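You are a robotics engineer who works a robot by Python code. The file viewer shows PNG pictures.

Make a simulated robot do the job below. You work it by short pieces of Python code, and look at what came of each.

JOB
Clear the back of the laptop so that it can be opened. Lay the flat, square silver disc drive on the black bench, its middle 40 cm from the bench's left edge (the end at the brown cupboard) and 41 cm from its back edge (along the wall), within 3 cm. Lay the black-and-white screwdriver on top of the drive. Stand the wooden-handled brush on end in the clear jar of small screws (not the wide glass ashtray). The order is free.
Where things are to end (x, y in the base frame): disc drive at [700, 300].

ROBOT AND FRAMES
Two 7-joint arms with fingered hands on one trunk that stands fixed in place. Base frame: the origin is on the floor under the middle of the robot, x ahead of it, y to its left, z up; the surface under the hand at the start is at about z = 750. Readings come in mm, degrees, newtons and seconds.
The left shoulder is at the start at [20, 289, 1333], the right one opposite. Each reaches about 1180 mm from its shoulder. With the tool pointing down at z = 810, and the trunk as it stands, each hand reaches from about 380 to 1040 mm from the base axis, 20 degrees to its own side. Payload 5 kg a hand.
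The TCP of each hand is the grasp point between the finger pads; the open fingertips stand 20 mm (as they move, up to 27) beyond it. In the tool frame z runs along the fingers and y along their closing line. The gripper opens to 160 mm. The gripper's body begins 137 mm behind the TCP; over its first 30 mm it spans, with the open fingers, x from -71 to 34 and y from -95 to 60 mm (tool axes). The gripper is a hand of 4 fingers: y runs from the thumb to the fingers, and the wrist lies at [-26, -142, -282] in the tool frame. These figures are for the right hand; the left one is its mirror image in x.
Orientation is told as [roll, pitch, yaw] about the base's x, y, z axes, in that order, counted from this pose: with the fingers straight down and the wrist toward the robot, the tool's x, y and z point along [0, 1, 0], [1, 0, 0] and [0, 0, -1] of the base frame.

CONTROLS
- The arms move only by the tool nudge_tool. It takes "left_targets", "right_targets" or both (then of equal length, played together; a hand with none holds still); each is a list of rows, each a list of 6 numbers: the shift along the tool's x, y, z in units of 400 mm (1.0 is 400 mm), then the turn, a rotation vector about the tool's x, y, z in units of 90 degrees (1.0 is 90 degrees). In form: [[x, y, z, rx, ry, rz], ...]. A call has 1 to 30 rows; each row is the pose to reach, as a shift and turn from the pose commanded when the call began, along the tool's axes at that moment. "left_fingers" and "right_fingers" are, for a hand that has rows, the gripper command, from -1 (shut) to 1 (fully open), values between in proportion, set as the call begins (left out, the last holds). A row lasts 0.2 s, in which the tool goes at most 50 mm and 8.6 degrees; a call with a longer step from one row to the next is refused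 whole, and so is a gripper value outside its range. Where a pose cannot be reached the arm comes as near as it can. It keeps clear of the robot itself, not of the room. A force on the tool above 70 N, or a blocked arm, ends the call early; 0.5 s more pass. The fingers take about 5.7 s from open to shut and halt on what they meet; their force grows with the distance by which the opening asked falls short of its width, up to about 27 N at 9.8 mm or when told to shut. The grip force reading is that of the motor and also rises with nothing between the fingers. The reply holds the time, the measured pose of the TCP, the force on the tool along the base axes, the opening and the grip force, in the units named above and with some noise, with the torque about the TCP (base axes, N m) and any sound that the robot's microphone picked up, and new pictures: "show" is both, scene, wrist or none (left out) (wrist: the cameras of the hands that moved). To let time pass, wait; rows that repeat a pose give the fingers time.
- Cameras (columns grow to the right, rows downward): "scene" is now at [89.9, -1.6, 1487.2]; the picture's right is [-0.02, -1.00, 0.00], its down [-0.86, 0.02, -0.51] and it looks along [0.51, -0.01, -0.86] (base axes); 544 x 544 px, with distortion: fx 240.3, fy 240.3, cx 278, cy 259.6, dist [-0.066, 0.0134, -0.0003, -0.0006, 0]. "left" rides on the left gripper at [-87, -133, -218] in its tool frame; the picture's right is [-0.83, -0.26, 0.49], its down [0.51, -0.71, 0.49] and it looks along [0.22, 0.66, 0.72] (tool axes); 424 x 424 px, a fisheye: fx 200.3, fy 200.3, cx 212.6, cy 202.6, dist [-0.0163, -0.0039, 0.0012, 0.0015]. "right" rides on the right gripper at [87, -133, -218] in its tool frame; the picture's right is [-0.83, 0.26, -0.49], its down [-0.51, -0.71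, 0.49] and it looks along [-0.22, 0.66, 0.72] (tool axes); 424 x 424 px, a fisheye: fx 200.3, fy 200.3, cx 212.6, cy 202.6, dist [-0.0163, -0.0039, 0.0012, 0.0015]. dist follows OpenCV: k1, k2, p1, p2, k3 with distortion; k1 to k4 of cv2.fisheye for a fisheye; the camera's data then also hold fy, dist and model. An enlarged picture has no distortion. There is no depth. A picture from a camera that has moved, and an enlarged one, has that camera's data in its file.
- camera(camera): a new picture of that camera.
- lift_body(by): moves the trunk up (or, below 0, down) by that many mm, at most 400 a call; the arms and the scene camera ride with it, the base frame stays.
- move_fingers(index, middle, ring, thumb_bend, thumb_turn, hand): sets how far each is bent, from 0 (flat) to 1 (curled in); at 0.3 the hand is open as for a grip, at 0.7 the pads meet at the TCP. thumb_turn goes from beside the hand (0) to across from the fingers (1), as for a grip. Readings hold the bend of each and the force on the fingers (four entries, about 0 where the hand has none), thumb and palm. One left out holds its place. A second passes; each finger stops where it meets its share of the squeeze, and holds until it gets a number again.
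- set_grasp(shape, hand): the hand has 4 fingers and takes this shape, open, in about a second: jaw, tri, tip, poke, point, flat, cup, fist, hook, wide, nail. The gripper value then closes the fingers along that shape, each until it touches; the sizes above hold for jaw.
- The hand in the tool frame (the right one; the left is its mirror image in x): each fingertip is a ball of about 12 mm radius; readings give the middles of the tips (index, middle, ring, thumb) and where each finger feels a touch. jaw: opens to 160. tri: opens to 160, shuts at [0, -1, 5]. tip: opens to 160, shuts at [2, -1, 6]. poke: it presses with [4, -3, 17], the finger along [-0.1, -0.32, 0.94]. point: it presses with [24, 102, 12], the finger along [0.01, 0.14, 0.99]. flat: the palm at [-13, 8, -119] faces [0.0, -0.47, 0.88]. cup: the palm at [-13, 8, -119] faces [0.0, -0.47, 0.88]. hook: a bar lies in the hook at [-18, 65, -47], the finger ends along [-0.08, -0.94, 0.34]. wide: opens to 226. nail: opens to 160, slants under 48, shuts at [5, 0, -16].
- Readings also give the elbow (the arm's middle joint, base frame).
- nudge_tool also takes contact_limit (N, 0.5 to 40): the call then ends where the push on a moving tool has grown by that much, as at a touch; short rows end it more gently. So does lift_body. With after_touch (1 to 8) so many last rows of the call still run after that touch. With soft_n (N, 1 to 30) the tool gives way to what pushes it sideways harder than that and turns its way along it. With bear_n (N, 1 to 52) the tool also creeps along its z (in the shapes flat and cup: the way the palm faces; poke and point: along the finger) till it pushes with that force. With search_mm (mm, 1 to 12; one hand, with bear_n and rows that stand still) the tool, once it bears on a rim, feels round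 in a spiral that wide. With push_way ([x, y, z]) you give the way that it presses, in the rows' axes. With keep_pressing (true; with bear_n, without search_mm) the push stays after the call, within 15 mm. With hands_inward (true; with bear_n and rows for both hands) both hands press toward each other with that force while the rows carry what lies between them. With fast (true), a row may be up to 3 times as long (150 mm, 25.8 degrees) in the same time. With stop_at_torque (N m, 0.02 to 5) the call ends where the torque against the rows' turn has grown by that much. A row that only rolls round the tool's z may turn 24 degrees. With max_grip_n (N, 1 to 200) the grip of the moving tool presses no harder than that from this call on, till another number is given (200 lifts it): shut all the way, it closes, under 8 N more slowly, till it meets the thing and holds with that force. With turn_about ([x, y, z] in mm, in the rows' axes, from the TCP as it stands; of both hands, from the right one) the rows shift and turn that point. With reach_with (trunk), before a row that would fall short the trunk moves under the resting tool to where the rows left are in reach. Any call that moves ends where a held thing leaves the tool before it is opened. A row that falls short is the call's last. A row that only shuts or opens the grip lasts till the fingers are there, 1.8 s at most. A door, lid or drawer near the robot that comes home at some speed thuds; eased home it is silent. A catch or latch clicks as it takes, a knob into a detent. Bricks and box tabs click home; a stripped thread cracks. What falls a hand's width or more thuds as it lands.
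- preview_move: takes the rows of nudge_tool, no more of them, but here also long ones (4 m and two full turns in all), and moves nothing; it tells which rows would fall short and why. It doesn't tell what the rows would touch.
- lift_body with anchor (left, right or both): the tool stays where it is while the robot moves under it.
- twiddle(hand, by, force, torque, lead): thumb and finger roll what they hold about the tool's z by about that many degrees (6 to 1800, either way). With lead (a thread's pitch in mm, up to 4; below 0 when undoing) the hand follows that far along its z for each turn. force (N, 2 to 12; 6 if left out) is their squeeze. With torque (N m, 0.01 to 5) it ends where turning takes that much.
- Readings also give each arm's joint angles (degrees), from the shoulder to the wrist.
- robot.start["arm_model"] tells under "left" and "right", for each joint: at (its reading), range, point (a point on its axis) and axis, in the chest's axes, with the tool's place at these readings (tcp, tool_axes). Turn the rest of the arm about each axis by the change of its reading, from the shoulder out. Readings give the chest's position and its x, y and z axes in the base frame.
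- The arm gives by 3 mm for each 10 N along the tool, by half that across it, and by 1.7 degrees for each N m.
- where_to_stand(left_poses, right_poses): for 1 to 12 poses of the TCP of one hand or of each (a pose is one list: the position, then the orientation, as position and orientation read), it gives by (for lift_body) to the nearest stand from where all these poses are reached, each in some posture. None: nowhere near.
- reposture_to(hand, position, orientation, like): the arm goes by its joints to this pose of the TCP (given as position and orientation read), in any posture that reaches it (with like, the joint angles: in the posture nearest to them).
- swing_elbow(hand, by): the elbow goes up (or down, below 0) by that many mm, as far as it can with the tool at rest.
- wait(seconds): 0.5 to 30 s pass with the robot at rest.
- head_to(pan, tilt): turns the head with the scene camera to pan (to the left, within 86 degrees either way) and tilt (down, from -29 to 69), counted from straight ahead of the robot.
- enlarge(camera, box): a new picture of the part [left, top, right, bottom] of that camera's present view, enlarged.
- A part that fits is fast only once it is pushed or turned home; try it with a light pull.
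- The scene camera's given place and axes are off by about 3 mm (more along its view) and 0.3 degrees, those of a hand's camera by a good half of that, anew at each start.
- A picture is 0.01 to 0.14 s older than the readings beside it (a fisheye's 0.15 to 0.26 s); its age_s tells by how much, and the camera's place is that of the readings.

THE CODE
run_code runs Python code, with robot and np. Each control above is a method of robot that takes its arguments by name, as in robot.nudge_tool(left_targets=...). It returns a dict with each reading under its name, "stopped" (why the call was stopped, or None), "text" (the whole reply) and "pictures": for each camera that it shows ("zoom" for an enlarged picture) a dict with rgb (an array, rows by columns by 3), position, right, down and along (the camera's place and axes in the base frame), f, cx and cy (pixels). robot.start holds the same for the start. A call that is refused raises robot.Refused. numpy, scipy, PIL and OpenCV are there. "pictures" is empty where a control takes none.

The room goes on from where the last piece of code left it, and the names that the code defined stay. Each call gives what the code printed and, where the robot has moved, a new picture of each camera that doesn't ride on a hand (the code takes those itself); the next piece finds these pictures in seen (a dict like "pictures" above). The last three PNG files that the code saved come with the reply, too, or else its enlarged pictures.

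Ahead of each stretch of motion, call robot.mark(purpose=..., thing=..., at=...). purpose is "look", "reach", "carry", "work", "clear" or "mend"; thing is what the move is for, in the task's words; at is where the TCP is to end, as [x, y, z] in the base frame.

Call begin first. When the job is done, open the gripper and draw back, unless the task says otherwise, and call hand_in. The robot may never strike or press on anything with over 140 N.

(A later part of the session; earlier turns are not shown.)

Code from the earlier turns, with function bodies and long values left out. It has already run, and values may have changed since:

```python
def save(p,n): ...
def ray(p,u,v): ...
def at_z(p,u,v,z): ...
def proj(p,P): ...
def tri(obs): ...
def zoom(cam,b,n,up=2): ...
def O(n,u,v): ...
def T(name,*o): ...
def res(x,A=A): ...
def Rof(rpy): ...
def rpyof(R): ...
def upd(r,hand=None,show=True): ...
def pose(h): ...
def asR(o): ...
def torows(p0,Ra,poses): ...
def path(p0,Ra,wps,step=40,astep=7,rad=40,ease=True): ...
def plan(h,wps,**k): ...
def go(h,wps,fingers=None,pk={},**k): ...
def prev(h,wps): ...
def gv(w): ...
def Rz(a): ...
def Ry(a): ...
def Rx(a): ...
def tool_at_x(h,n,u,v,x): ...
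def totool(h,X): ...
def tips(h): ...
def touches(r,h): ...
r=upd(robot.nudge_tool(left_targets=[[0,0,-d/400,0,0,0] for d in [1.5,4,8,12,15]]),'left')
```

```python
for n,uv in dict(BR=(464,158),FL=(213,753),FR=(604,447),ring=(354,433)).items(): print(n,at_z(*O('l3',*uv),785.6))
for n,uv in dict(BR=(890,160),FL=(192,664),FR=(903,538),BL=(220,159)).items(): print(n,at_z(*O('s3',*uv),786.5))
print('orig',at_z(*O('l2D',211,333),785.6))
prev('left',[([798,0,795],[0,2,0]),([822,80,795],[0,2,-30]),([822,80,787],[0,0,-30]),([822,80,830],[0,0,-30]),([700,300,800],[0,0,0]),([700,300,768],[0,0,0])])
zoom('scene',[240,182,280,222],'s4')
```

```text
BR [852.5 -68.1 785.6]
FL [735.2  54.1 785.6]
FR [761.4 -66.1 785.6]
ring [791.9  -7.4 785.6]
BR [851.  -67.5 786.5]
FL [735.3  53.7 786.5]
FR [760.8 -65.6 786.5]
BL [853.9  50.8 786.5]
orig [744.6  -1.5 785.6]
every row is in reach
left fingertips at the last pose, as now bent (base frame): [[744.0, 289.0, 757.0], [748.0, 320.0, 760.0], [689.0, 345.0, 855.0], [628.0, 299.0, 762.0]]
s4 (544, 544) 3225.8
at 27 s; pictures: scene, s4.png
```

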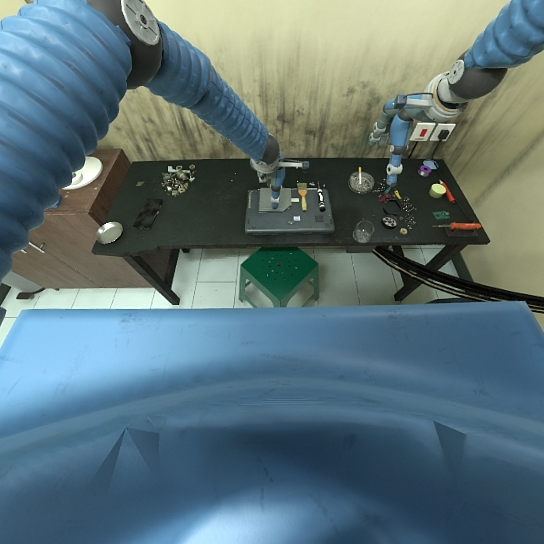

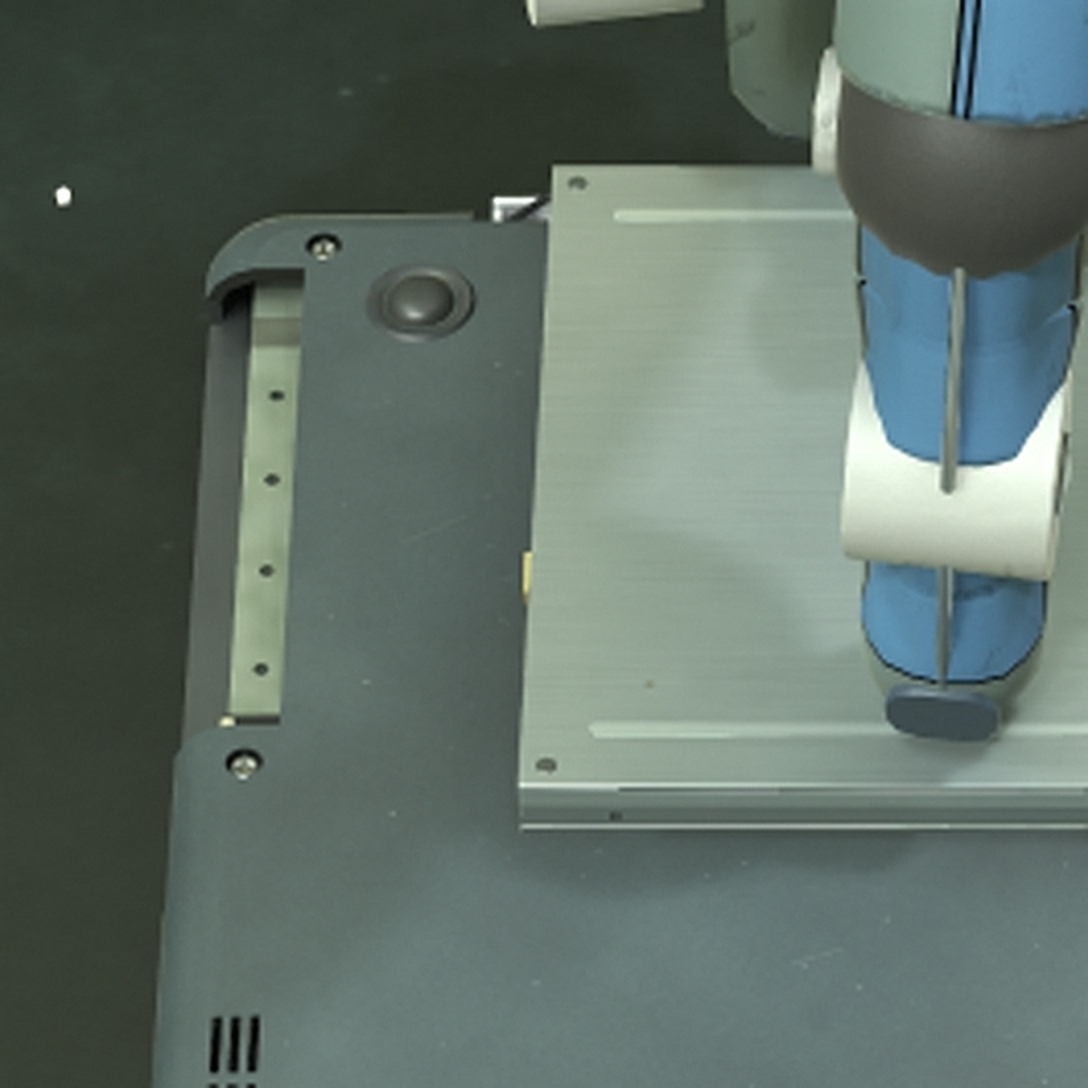

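```python
for uv,z in [((175,760),770),((205,300),770),((152,1050),770),((215,730),776),((280,725),776),((304,270),776),((420,298),777),((400,215),775)]: print(uv,at_z(*O('s4',*uv),z))
robot.mark(purpose='mend',thing='silver disc drive',at=[795,-5,794])
p0,Ra=pose('left')
ps=[(p0+[0,0,2],Ra),(p0+[0,0,4],Ra)]
ps+=path(ps[-1][0],Ra,[([795,-5,808],[0,1.5,-1.3])],step=3.6)
print(len(ps))
r=upd(robot.nudge_tool(left_targets=torows(p0,Ra,ps),left_fingers=gv(142)),'left')
tips('left');touches(r,'left')
zoom('left',[165,180,305,325],'l3')
```

```text
(175, 760) [752.4 109.8 770. ]
(205, 300) [847.5 109.7 770. ]
(152, 1050) [697.1 110.5 770. ]
(215, 730) [752.6 103.3 776. ]
(280, 725) [753.4  93.8 776. ]
(304, 270) [847.3  93.7 776. ]
(420, 298) [839.8  75.5 777. ]
(400, 215) [860.   79.4 775. ]
13
t 30.2 stopped None
   left_position [795.7, -4.9, 809.9]
   left_orientation [-0.1, 1.6, -1.1]
   left_contact_force [-0.3, 0.6, -0.7]
   left_moment [-0.02, 0.02, 0.01]
   left_grip_width 142.9
   left_finger_force 0.0
   left_shape tri
   left_bend [0.35, 0.35, 0.95, 0.34, 0.98]
   left_finger forces [0.1, 0.0, 0.0, 0.1, 0.0, 0.1]
   left_fingertips [[-14.9, 83.2, 7.3], [15.4, 82.8, 5.2], [44.8, -11.2, -87.4], [0.7, -84.9, 5.5]]
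   left_joint angles [105.9, -10.2, 22.4, 75.8, 73.3, 24.8, -71.0]
   left_elbow [453.2, 196.2, 1423.1]
   left joints allow a turn about the tool's z of [90.0, -70.0]
 tips [[878.4, -21.4, 800.3], [878.6, 8.9, 802.4], [787.8, 40.2, 897.5], [710.7, -2.6, 806.8]]
 touch []
l3 (424, 424) 469.7
at 30 s; pictures: scene, l3.png
```

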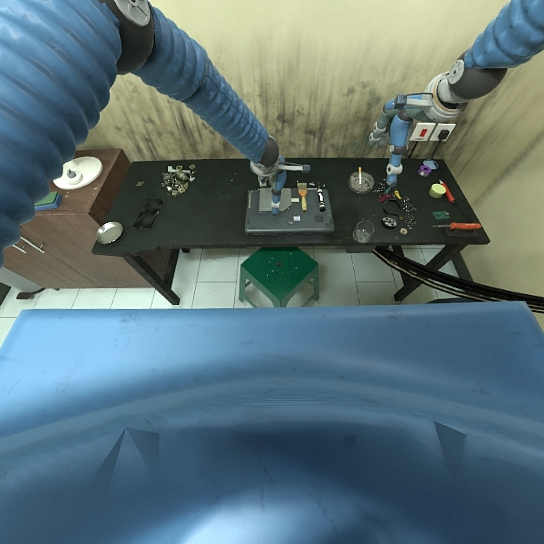

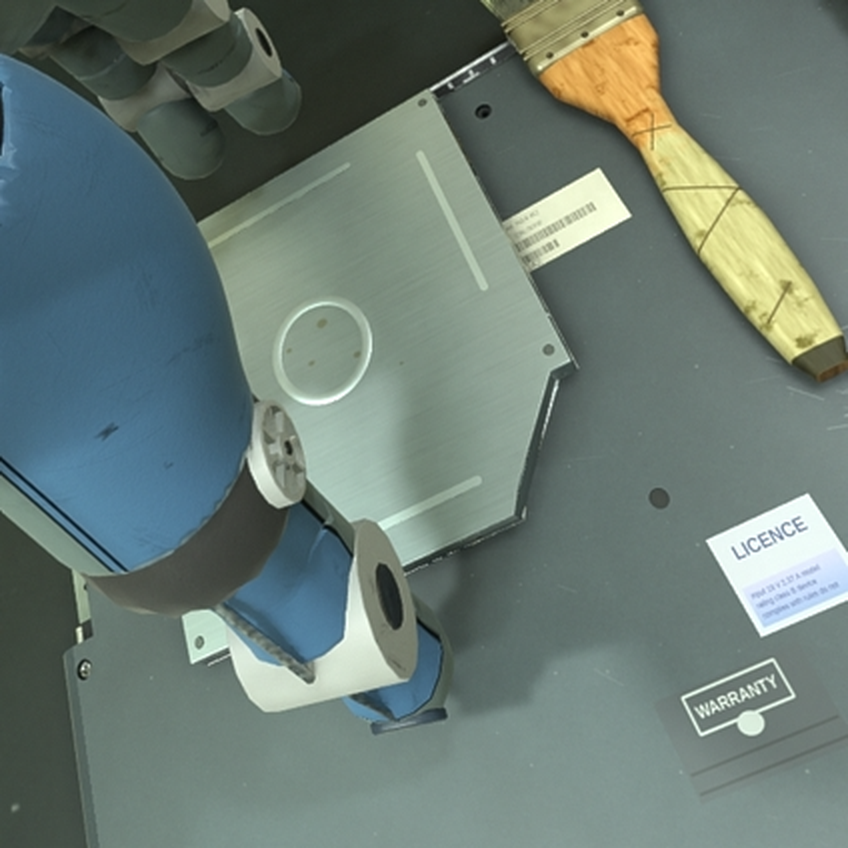

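```python
robot.mark(purpose='reach',thing='silver disc drive',at=[800,-5,794])
r=go('left',[([800,-5,799],[0,1.5,-1.3]),([800,-5,792],[0,1.5,-1.3])],pk=dict(step=3,rad=3),contact_limit=1.8)
tips('left');touches(r,'left')
r=upd(robot.nudge_tool(left_targets=[[0]*6]*2,left_fingers=-1,max_grip_n=5),'left')
tips('left');touches(r,'left')
zoom('left',[165,180,305,325],'l3')
```

```text
9 rows
t 32.6 stopped None
   left_position [799.3, -4.6, 791.6]
   left_orientation [0.0, 1.8, -1.6]
   left_contact_force [-0.7, -1.2, 1.3]
   left_moment [0.0, 0.03, 0.04]
   left_grip_width 142.7
   left_finger_force 0.1
   left_shape tri
   left_bend [0.35, 0.35, 0.95, 0.34, 0.98]
   left_finger forces [0.0, 0.1, 0.0, 0.0, 0.6, 0.0]
   left_fingertips [[-14.9, 83.2, 7.3], [15.4, 82.8, 5.2], [44.8, -11.2, -87.4], [0.7, -84.9, 5.5]]
   left_touch [None, None, None, [-0.4, -85.0, 18.4]]
   left_joint angles [103.5, -10.4, 21.8, 73.3, 73.5, 24.1, -72.4]
   left_elbow [452.6, 194.0, 1401.1]
   left joints allow a turn about the tool's z of [80.0, -70.0]
 tips [[881.8, -21.8, 781.7], [882.3, 8.5, 783.8], [792.1, 40.4, 879.3], [714.3, -1.5, 788.8]]
 touch [None, None, None, [713.8, -2.6, 775.9]]
t 34.3 stopped None
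   left_position [799.5, -4.9, 792.1]
   left_orientation [0.0, 1.9, -1.7]
   left_contact_force [0.6, 0.7, 2.7]
   left_mean force [-0.17, 0.04, 2.15]
   left_moment [-0.02, 0.1, 0.0]
   left_grip_width 125.9
   left_finger_force 4.5
   left_shape tri
   left_bend [0.38, 0.4, 1.0, 0.38, 0.98]
   left_finger forces [0.9, 2.7, 0.1, 0.0, 3.9, 0.0]
   left_fingertips [[-14.8, 74.9, 7.2], [14.6, 72.7, 6.4], [45.3, -9.5, -98.4], [0.1, -77.0, 5.2]]
   left_touch [[-14.9, 68.7, 16.0], [15.2, 63.4, 9.1], None, [-1.8, -75.3, 12.5]]
   left_joint angles [103.5, -10.4, 21.9, 73.1, 73.9, 24.0, -72.9]
   left_elbow [452.6, 194.0, 1401.1]
   left joints allow a turn about the tool's z of [80.0, -70.0]
 tips [[873.6, -21.9, 782.4], [872.3, 7.5, 783.3], [794.6, 40.6, 890.8], [722.4, -2.5, 789.5]]
 touch [[867.2, -21.8, 773.8], [863.0, 8.4, 780.9], None, [723.8, -4.5, 782.1]]
l3 (424, 424) 469.7
at 34 s; pictures: scene, l3.png
```

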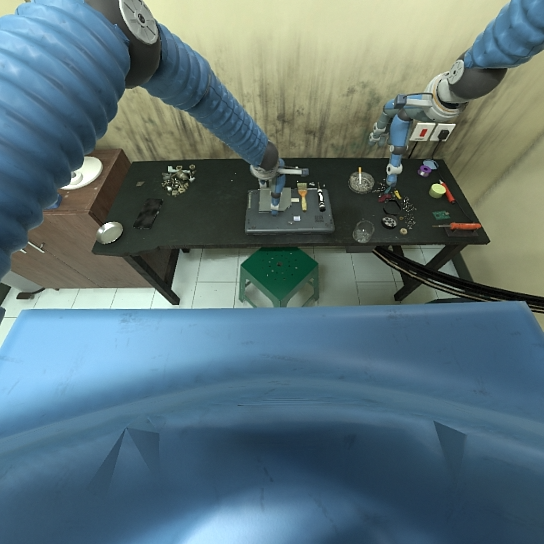

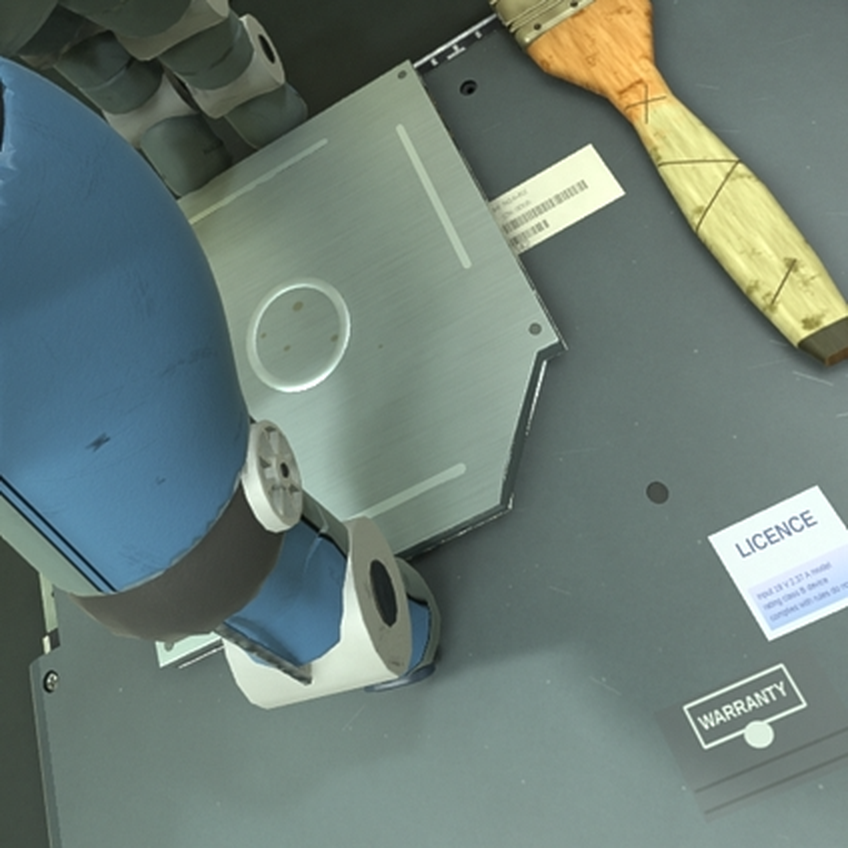

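```python
robot.mark(purpose='work',thing='silver disc drive',at=[826,81,793])
r=go('left',[([812,2,793],[0,1.9,-3]),([826,81,793],[0,1.9,-32])],pk=dict(step=7,astep=3,rad=8))
tips('left');touches(r,'left')
zoom('left',[165,180,305,325],'l3')
zoom('scene',[228,172,284,228],'s3')
```

```text
16 rows
t 38.3 stopped stopped in row 16 (left hand): the held thing left the tool; the commanded pose is now the measured one
   left_position [824.9, 80.8, 792.1]
   left_orientation [0.2, 1.5, -31.6]
   left_contact_force [-0.1, 0.2, -0.7]
   left_moment [0.03, -0.02, 0.02]
   left_grip_width 107.8
   left_finger_force 5.0
   left_shape tri
   left_bend [0.42, 0.44, 1.0, 0.43, 0.99]
   left_finger forces [0.6, 0.0, 0.1, 0.0, 0.0, 0.0]
   left_fingertips [[-14.5, 68.2, 6.9], [14.3, 64.8, 6.1], [44.7, -7.9, -100.9], [-0.2, -66.5, 4.6]]
   left_touch [[-17.2, 56.4, 5.9], None, None, None]
   left_joint angles [103.1, -1.5, 14.0, 69.8, 64.4, -4.1, -94.2]
   left_elbow [465.1, 269.4, 1400.5]
   left joints allow a turn about the tool's z of [50.0, -100.0]
 tips [[875.2, 32.8, 783.4], [887.4, 59.1, 784.4], [843.7, 121.3, 893.3], [768.1, 115.5, 789.2]]
 touch [[863.8, 36.7, 784.7], None, None, None]
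l3 (424, 424) 469.7
s3 (544, 544) 2293.0
at 39 s; pictures: scene, l3.png, s3.png
```

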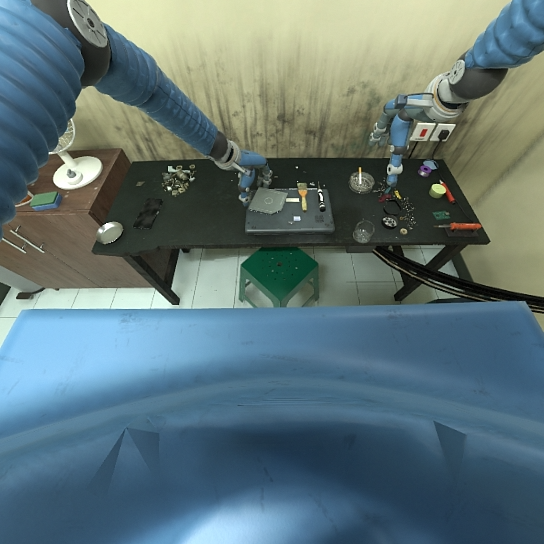

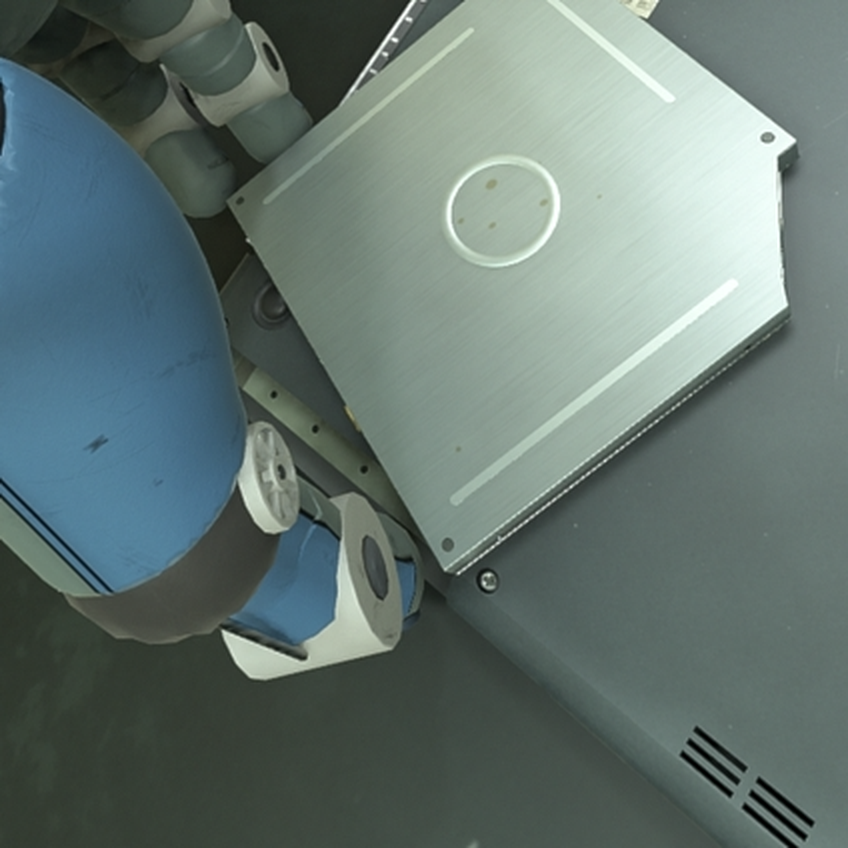

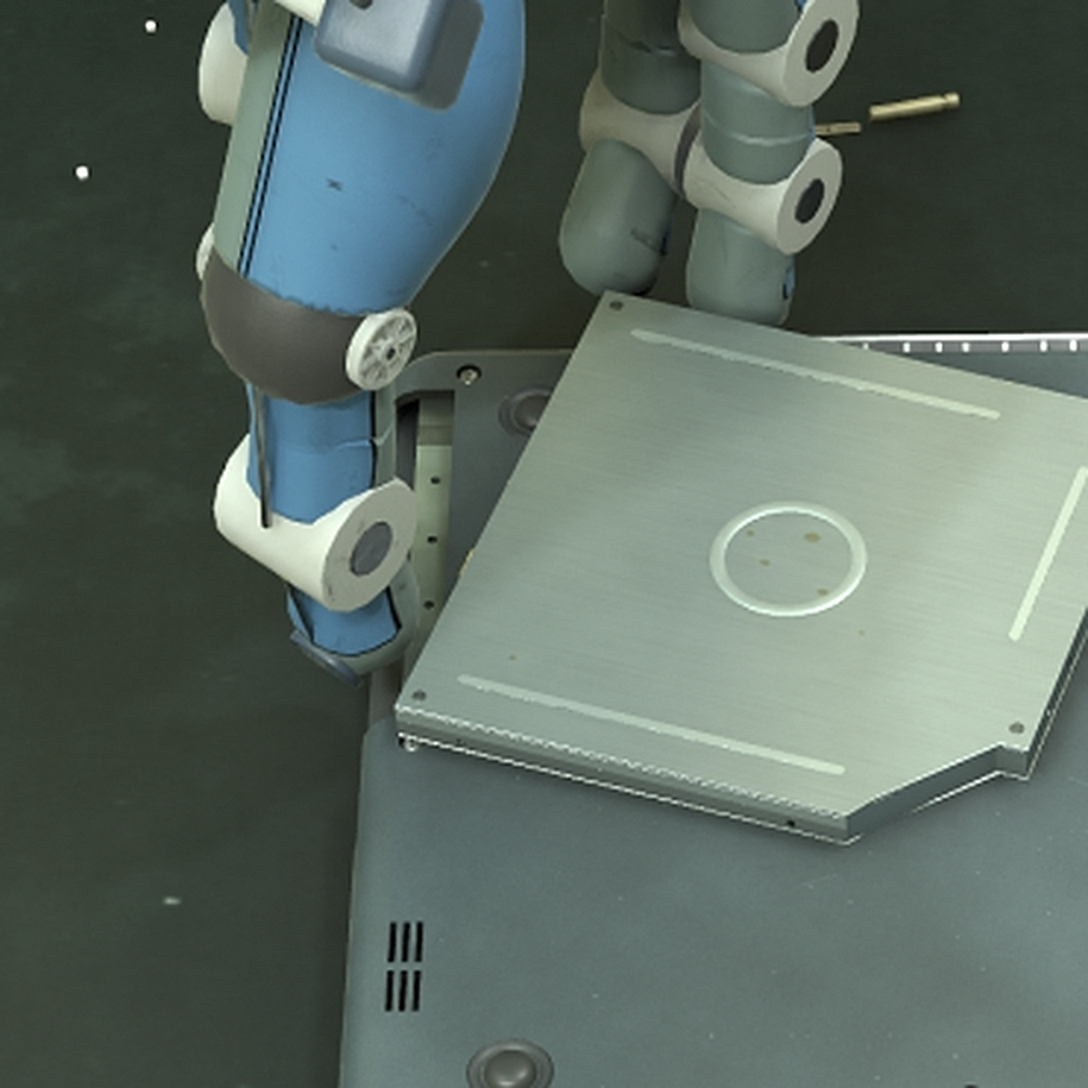

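```python
C={}
for n,uv in dict(BL=(227,201),FL=(446,571),FR1=(796,141),FR2=(787,306),ring=(502,211)).items(): C[n]=at_z(*O('l3',*uv),785.6);print(n,C[n])
for n,uv in dict(BL=(606,291),FL=(395,704),FR1=(1030,750),FR2=(846,817),ring=(788,559)).items(): print(n,at_z(*O('s3',*uv),786))
f=at_z(*O('l3',272,305),776.5);print('foot',f)
e=(C['BL']-C['FL'])[:2];e/=np.linalg.norm(e);print('yaw',np.degrees(np.arctan2(e[1],e[0])),'foot dist',e[0]*(f-C['FL'])[1]-e[1]*(f-C['FL'])[0])
zoom('left',[193,208,229,244],'l4')
zoom('scene',[247,213,263,229],'s4')
zoom('right',[42,140,119,217],'r3')
```

```text
BL [870.4  61.1 785.6]
FL [750.4 104.8 785.6]
FR1 [733.2 -24.2 785.6]
FR2 [717.3  13.3 785.6]
ring [787.5  23.3 785.6]
BL [866.2  60.5 786. ]
FL [746.9 101.1 786. ]
FR1 [731.6 -28.1 786. ]
FR2 [714.6   9.3 786. ]
ring [785.6  20.9 786. ]
foot [839.4  79.6 776.5]
yaw -20.02189268121466 foot dist 6.773072518002099
l4 (424, 424) 1581.7
s4 (544, 544) 3339.7
r3 (424, 424) 582.3
at 42 s; pictures: l4.png, s4.png, r3.png
```

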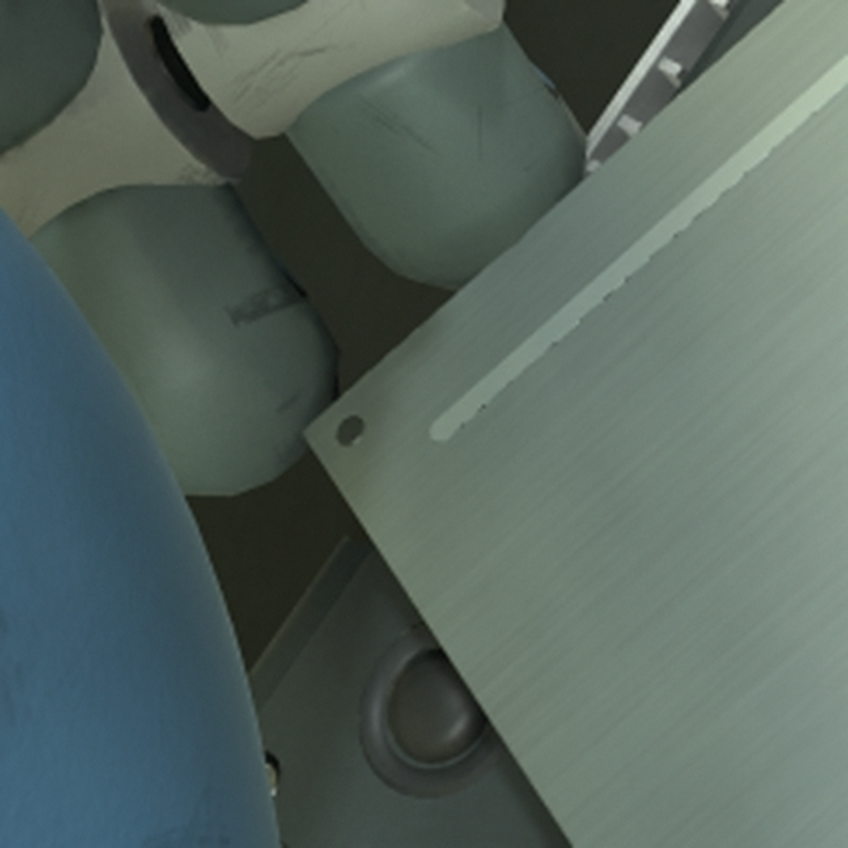

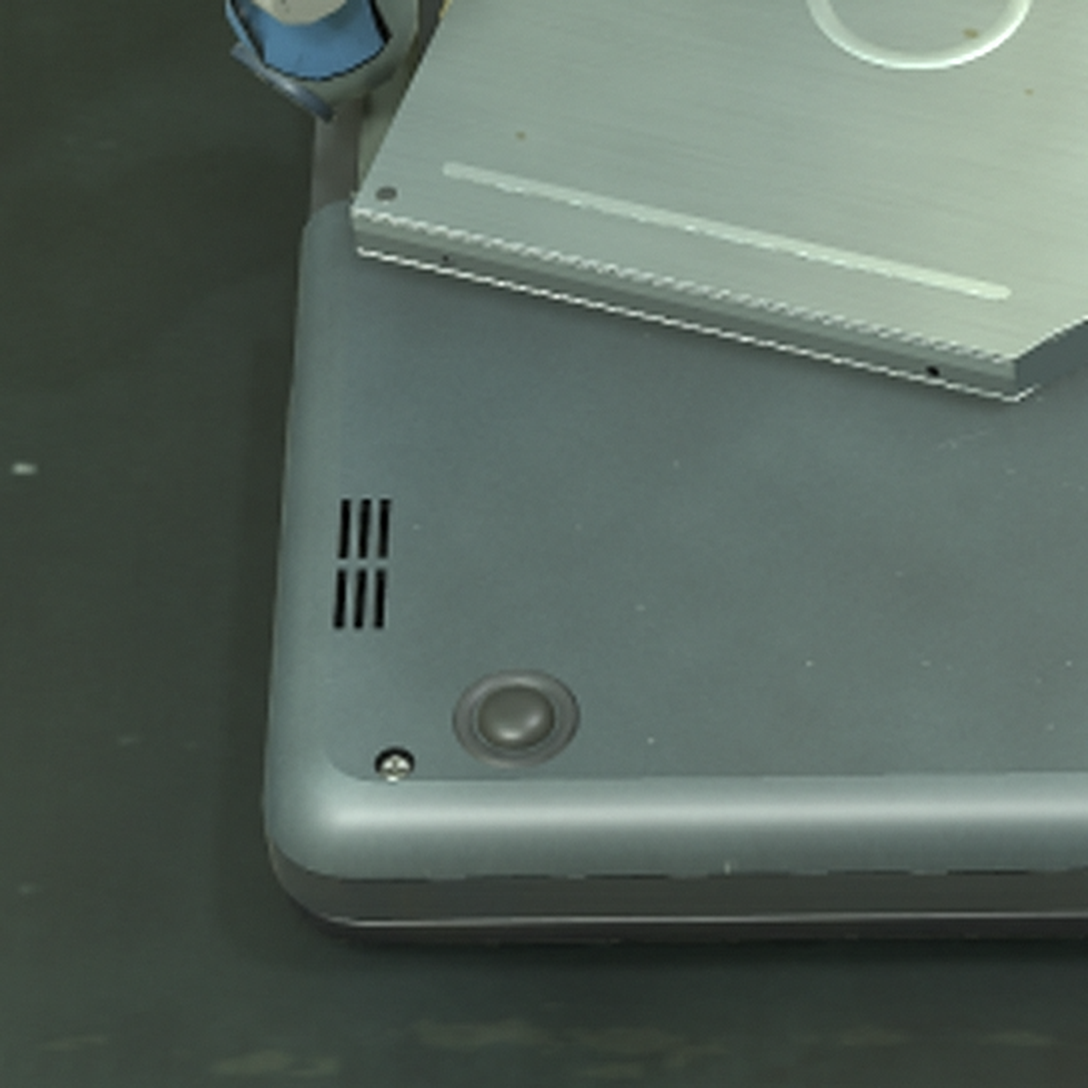

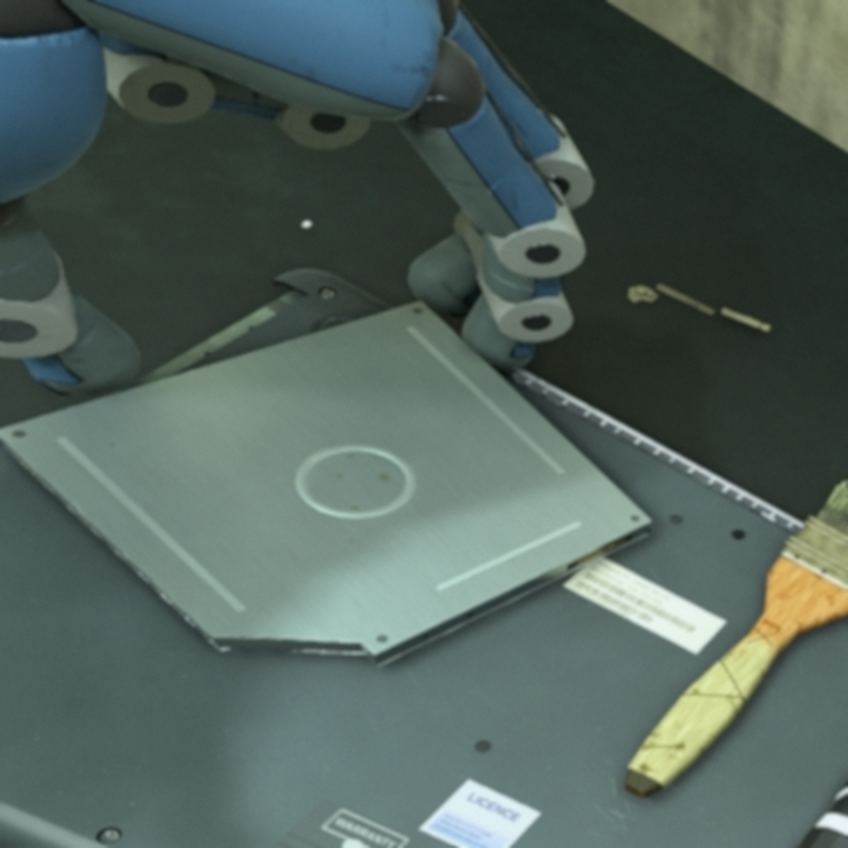

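```python
robot.mark(purpose='mend',thing='silver disc drive',at=[786,23,798])
r=go('left',[([825,81,813],[0,0.5,-31]),([786,23,816],[0,-0.8,-22])],fingers=gv(146),pk=dict(step=7,rad=6))
tips('left');touches(r,'left')
zoom('left',[165,180,305,325],'l3')
zoom('scene',[240,175,296,231],'s3')
```

```text
15 rows
t 45.3 stopped None
   left_position [785.8, 22.4, 815.2]
   left_orientation [0.2, -1.1, -22.0]
   left_contact_force [-0.1, 0.2, 0.2]
   left_moment [0.01, -0.01, 0.02]
   left_grip_width 147.5
   left_finger_force 0.1
   left_shape tri
   left_bend [0.34, 0.34, 0.95, 0.32, 0.98]
   left_finger forces [0.0, 0.0, 0.0, 0.1, 0.0, 0.0]
   left_fingertips [[-14.8, 85.1, 5.8], [15.2, 85.1, 6.1], [44.7, -11.1, -86.9], [0.0, -86.8, 5.2]]
   left_joint angles [101.5, 7.8, 36.6, 81.9, 50.1, 22.7, -87.1]
   left_elbow [462.7, 328.8, 1391.2]
   left joints allow a turn about the tool's z of [80.0, -100.0]
 tips [[859.3, -23.2, 811.0], [870.5, 4.6, 810.8], [790.6, 68.3, 902.0], [705.4, 54.9, 808.3]]
 touch []
l3 (424, 424) 469.7
s3 (544, 544) 2304.2
at 45 s; pictures: scene, l3.png, s3.png
```

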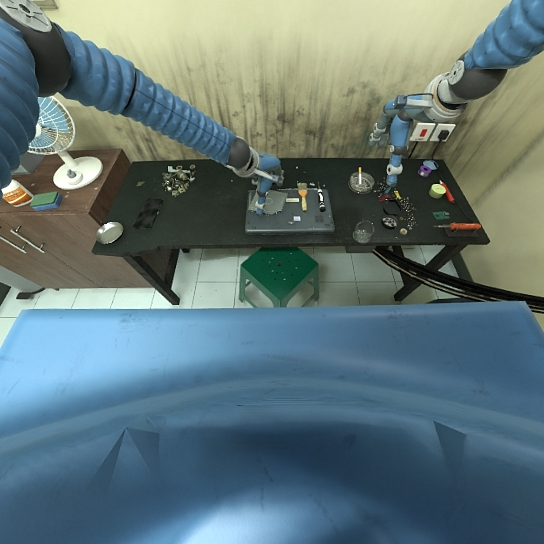

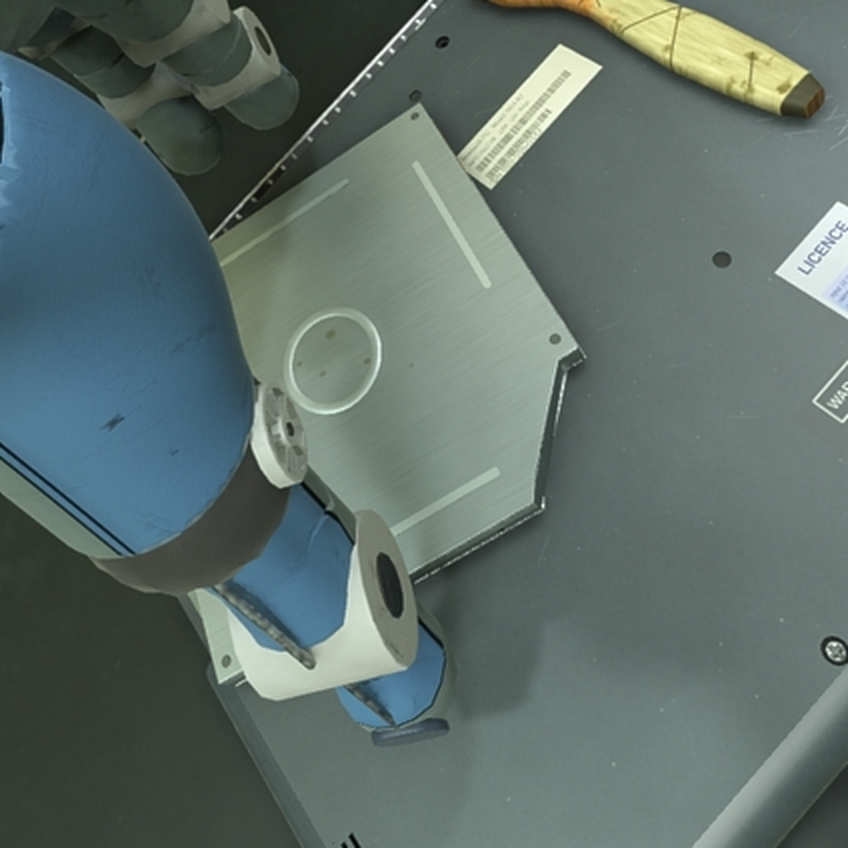

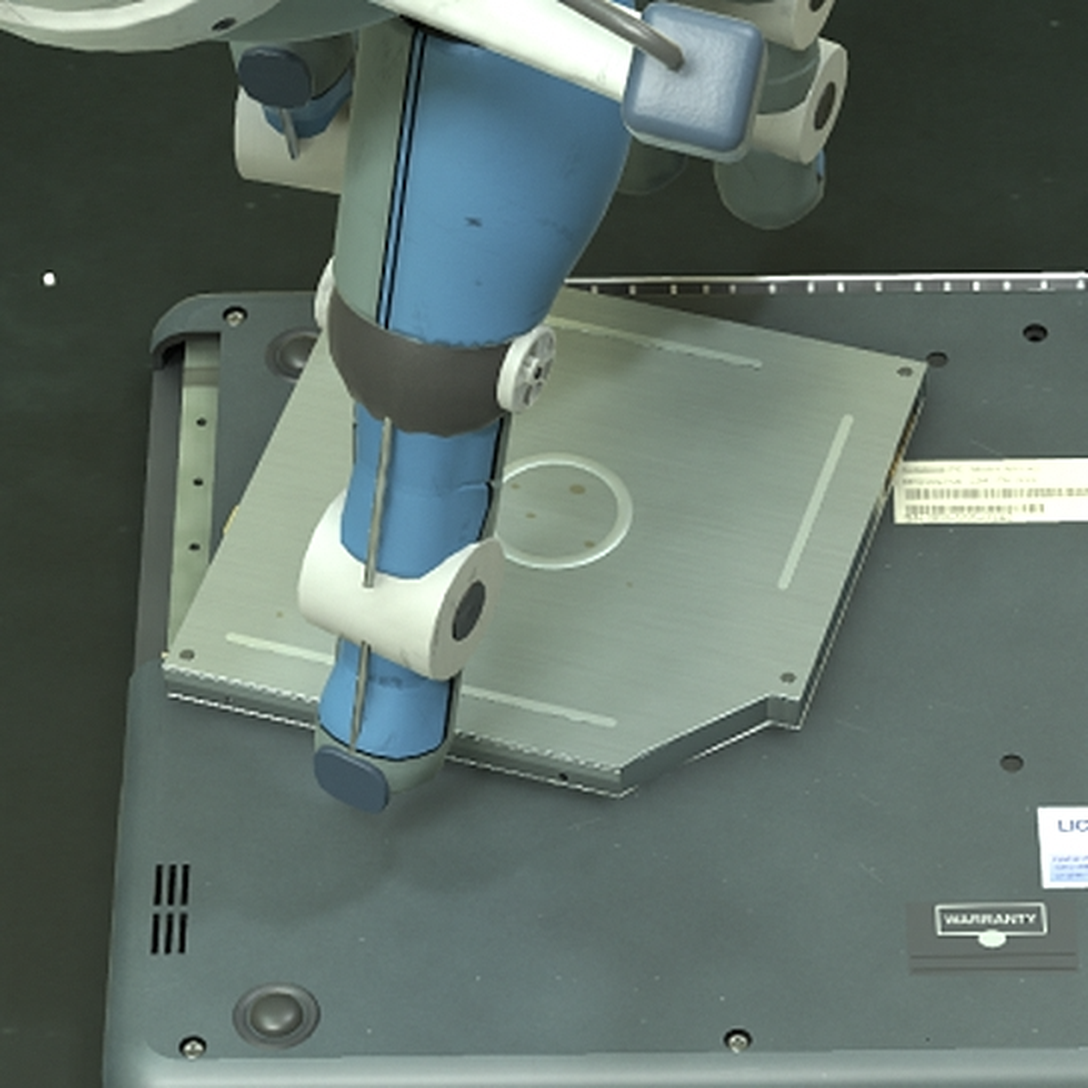

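```python
DM=dict(BL=(60,59.7),BR=(60,-59.7),FL=(-60,59.7),FR=(-31,-59.7),ring=(-1,0))
def drive_pose(n,d,z=785.6):
    P=np.array([at_z(*O(n,*uv),z)[:2] for uv in d.values()]);M=np.array([DM[k] for k in d])
    a=P-P.mean(0);b=M-M.mean(0)
    th=np.arctan2((b[:,0]*a[:,1]-b[:,1]*a[:,0]).sum(),(a*b).sum())
    R=np.array([[np.cos(th),-np.sin(th)],[np.sin(th),np.cos(th)]])
    c=P.mean(0)-R@M.mean(0);print(n,'centre',c,'yaw %.1f'%np.degrees(th),'res',np.linalg.norm(P-c-M@R.T,axis=1));return c,np.degrees(th)
drive_pose('sL',dict(BL=(125,349),BR=(497,345),FL=(117,636),FR=(509,559)))
drive_pose('l2D',dict(BR=(314,76),FR=(446,329),ring=(211,333)))
drive_pose('l3',dict(BR=(415,116),FR=(555,339),FL=(226,661),ring=(333,361)))
drive_pose('s3',dict(BR=(905,372),FR=(788,678),FL=(187,654)))
print(at_z(*O('s3',276,1014),777),at_z(*O('s3',300,354),777),at_z(*O('s3',118,850),770))
```

```text
sL centre [748.5  -1.4] yaw -0.3 res [0.4 0.6 0.9 0.3]
l2D centre [745.8  -1.5] yaw 0.0 res [0.3 0.5 0.2]
l3 centre [783.8  20.3] yaw -17.6 res [0.  0.2 0.3 0.2]
s3 centre [783.9  21.4] yaw -17.9 res [0.9 0.2 0.7]
[659.1  76.  777. ] [839.4  76.4 777. ] [707.4 110.  770. ]
at 45 s; pictures: none, as the robot has not moved
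```

```python
robot.mark(purpose='reach',thing='silver disc drive',at=[786,24,797])
r=go('left',[([785.8,24,806],[0,-1,-17.8]),([785.8,24,796],[0,-1,-17.8])],pk=dict(step=4,rad=3),contact_limit=2.5)
tips('left');touches(r,'left')
r=upd(robot.nudge_tool(left_targets=[[0]*6],left_fingers=gv(112),max_grip_n=6),'left')
tips('left');touches(r,'left')
zoom('left',[165,180,305,325],'l3')
```

```text
7 rows
t 47.0 stopped None
   left_position [784.5, 24.6, 796.8]
   left_orientation [0.1, -0.9, -18.1]
   left_contact_force [-0.4, -0.8, -0.4]
   left_moment [0.0, -0.03, -0.01]
   left_grip_width 147.5
   left_finger_force 0.1
   left_shape tri
   left_bend [0.34, 0.34, 0.95, 0.32, 0.98]
   left_finger forces [0.0, 0.1, 0.0, 0.1, 0.0, 0.0]
   left_fingertips [[-14.8, 85.1, 5.8], [15.2, 85.1, 6.1], [44.7, -11.1, -86.9], [0.0, -86.8, 5.2]]
   left_joint angles [99.3, 7.3, 37.4, 80.9, 48.9, 26.2, -83.4]
   left_elbow [467.1, 326.2, 1377.2]
   left joints allow a turn about the tool's z of [80.0, -100.0]
 tips [[860.9, -15.9, 792.3], [870.2, 12.6, 792.1], [786.5, 70.8, 883.6], [702.1, 51.5, 790.2]]
 touch []
t 48.5 stopped None
   left_position [784.7, 24.7, 797.0]
   left_orientation [0.1, -0.9, -17.9]
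   left_contact_force [2.0, -0.5, 2.8]
   left_mean force [0.34, 0.19, 1.05]
   left_moment [0.04, 0.0, 0.01]
   left_grip_width 124.7
   left_finger_force 5.1
   left_shape tri
   left_bend [0.4, 0.4, 0.99, 0.38, 0.99]
   left_finger forces [1.6, 1.6, 0.1, 0.0, 2.6, 0.0]
   left_fingertips [[-14.9, 73.2, 5.7], [14.7, 72.7, 6.1], [45.1, -9.5, -96.6], [-0.1, -75.4, 4.9]]
   left_touch [[-15.1, 63.8, 13.4], [14.3, 63.5, 12.9], None, [0.0, -64.3, 10.3]]
   left_joint angles [99.3, 7.3, 37.3, 80.9, 49.0, 26.2, -83.4]
   left_elbow [467.1, 326.2, 1377.2]
   left joints allow a turn about the tool's z of [80.0, -100.0]
 tips [[849.9, -12.0, 792.4], [858.5, 16.3, 792.1], [788.0, 70.8, 893.5], [713.0, 47.8, 790.9]]
 touch [[841.0, -9.3, 784.6], [849.7, 18.8, 785.1], None, [723.7, 44.4, 785.7]]
l3 (424, 424) 469.7
at 48 s; pictures: scene, l3.png
```

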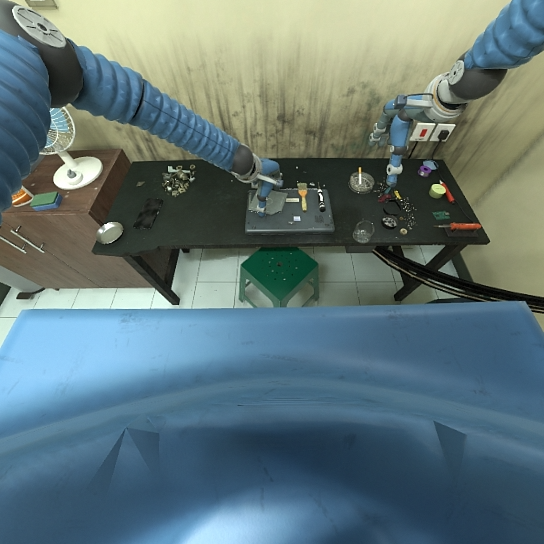

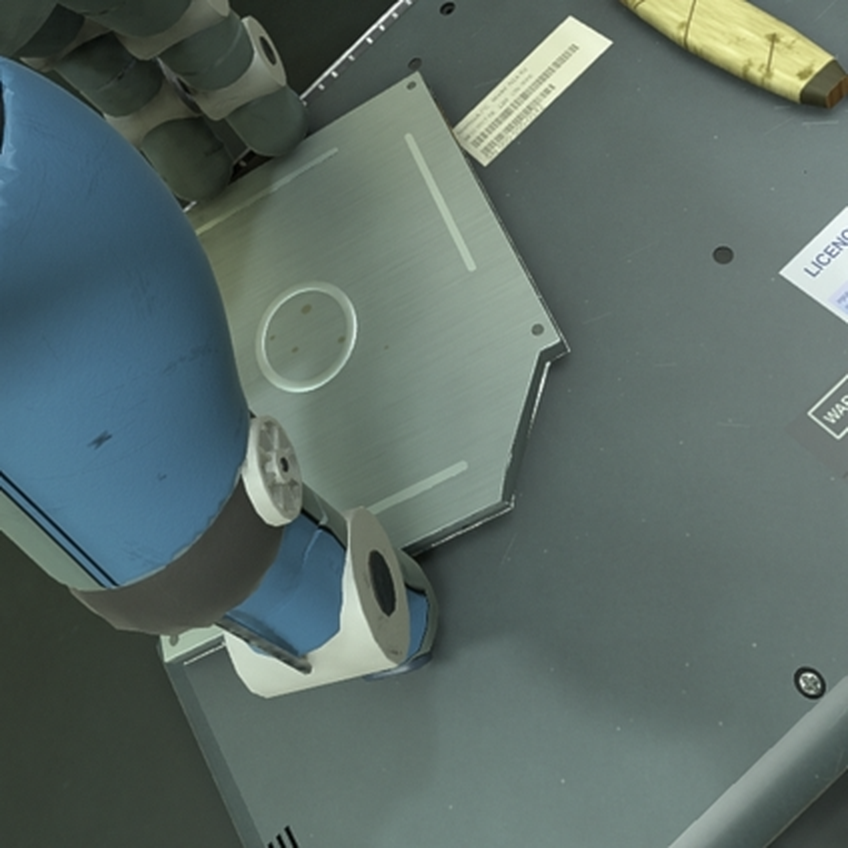

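```python
robot.mark(purpose='work',thing='silver disc drive',at=[751,97,796])
r=go('left',[([756,20,796.4],[0,-0.7,-13]),([751,35,796.4],[0,-0.7,-2]),([751,97,796.4],[0,-0.7,0])],pk=dict(step=6,astep=2.5,rad=6))
tips('left');touches(r,'left')
zoom('left',[165,180,305,325],'l3')
zoom('scene',[222,180,278,236],'s3')
```

```text
22 rows
t 53.4 stopped None
   left_position [750.8, 94.8, 798.8]
   left_orientation [-0.4, -0.9, 0.1]
   left_contact_force [0.0, -2.7, 5.6]
   left_moment [-0.01, -0.02, -0.01]
   left_grip_width 119.0
   left_finger_force 5.3
   left_shape tri
   left_bend [0.41, 0.41, 1.0, 0.39, 0.99]
   left_finger forces [2.2, 2.2, 0.0, 0.0, 4.7, 0.0]
   left_fingertips [[-16.0, 70.3, 6.1], [14.9, 71.0, 5.1], [45.4, -9.3, -99.9], [0.1, -72.9, 5.3]]
   left_touch [[-16.4, 63.4, 14.2], [15.2, 64.4, 13.9], None, [-0.1, -64.0, 12.4]]
   left_joint angles [99.8, 14.2, 40.1, 92.0, 44.0, 42.7, -67.4]
   left_elbow [457.2, 376.1, 1378.3]
   left joints allow a turn about the tool's z of [120.0, -110.0]
 tips [[821.2, 78.9, 793.9], [821.8, 109.8, 794.7], [739.9, 140.9, 898.2], [678.0, 94.7, 792.4]]
 touch [[814.4, 78.4, 785.7], [815.4, 110.0, 785.8], None, [687.0, 94.5, 785.4]]
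l3 (424, 424) 469.7
s3 (544, 544) 2300.5
at 53 s; pictures: scene, l3.png, s3.png
```

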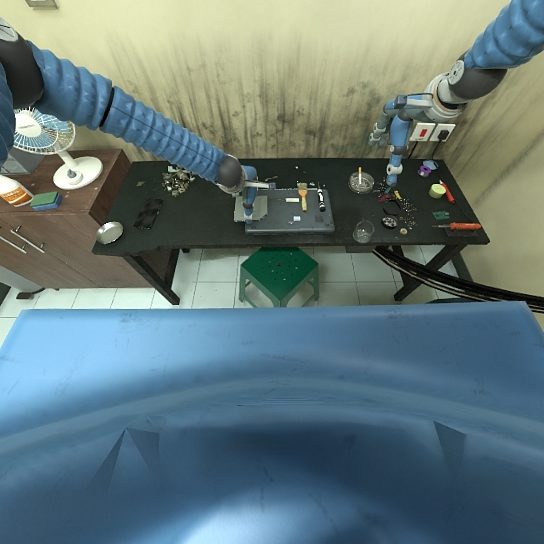

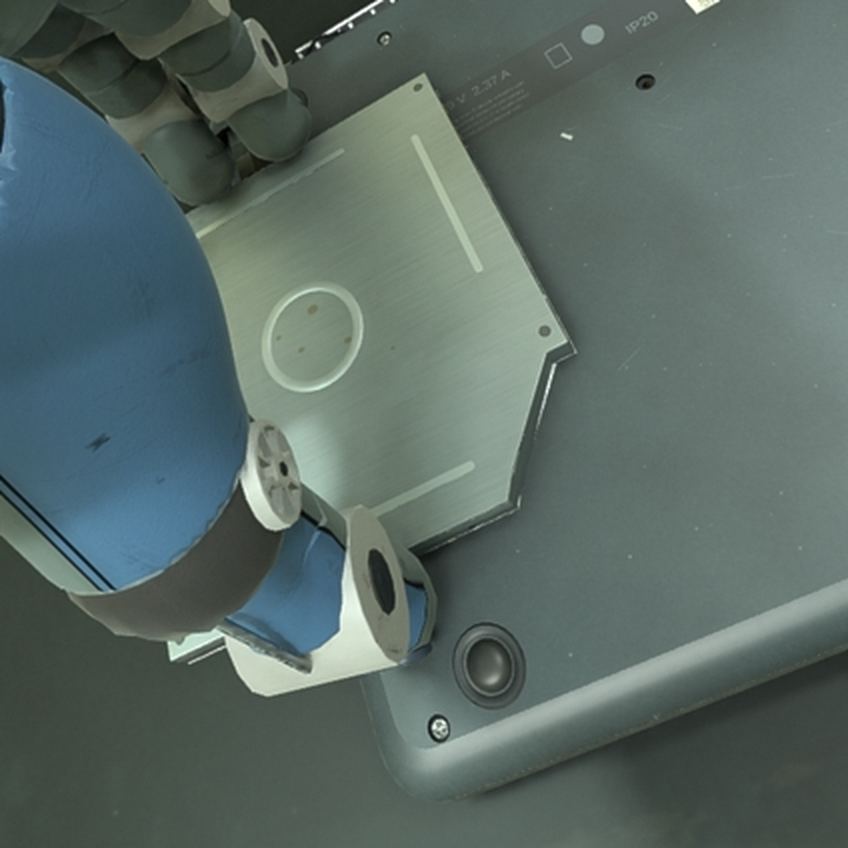

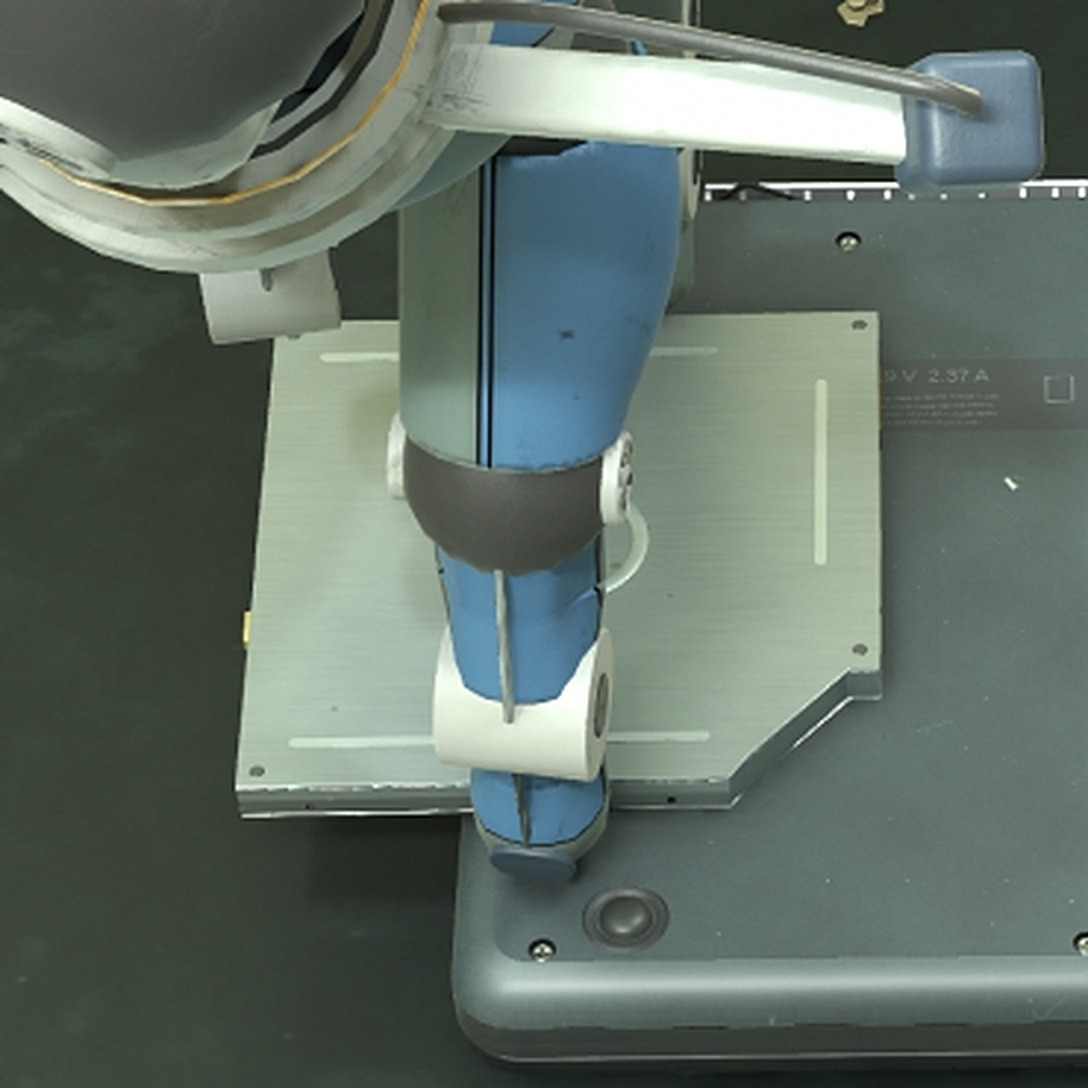

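```python
drive_pose('l3',dict(BR=(418,87),FR=(544,331),ring=(313,337)))
drive_pose('s3',dict(BR=(859,324),FR=(860,650),FL=(257,771)))
print(at_z(*O('s3',495,900),776),at_z(*O('s3',455,900),768),at_z(*O('s3',625,916),777))
print(at_z(*O('l3',385,690),776),at_z(*O('l3',364,700),768),at_z(*O('l3',489,666),777))
```

```text
l3 centre [747.6  89.8] yaw 0.4 res [0.1 0.3 0.2]
s3 centre [749.7  89.7] yaw 0.2 res [0.5 0.1 0.6]
[664.3 101.7 776. ] [670.9 110.9 768. ] [658.9  76.  777. ]
[660.2 102.5 776. ] [661.5 111.7 768. ] [656.2  76.2 777. ]
at 53 s; pictures: none, as the robot has not moved
```

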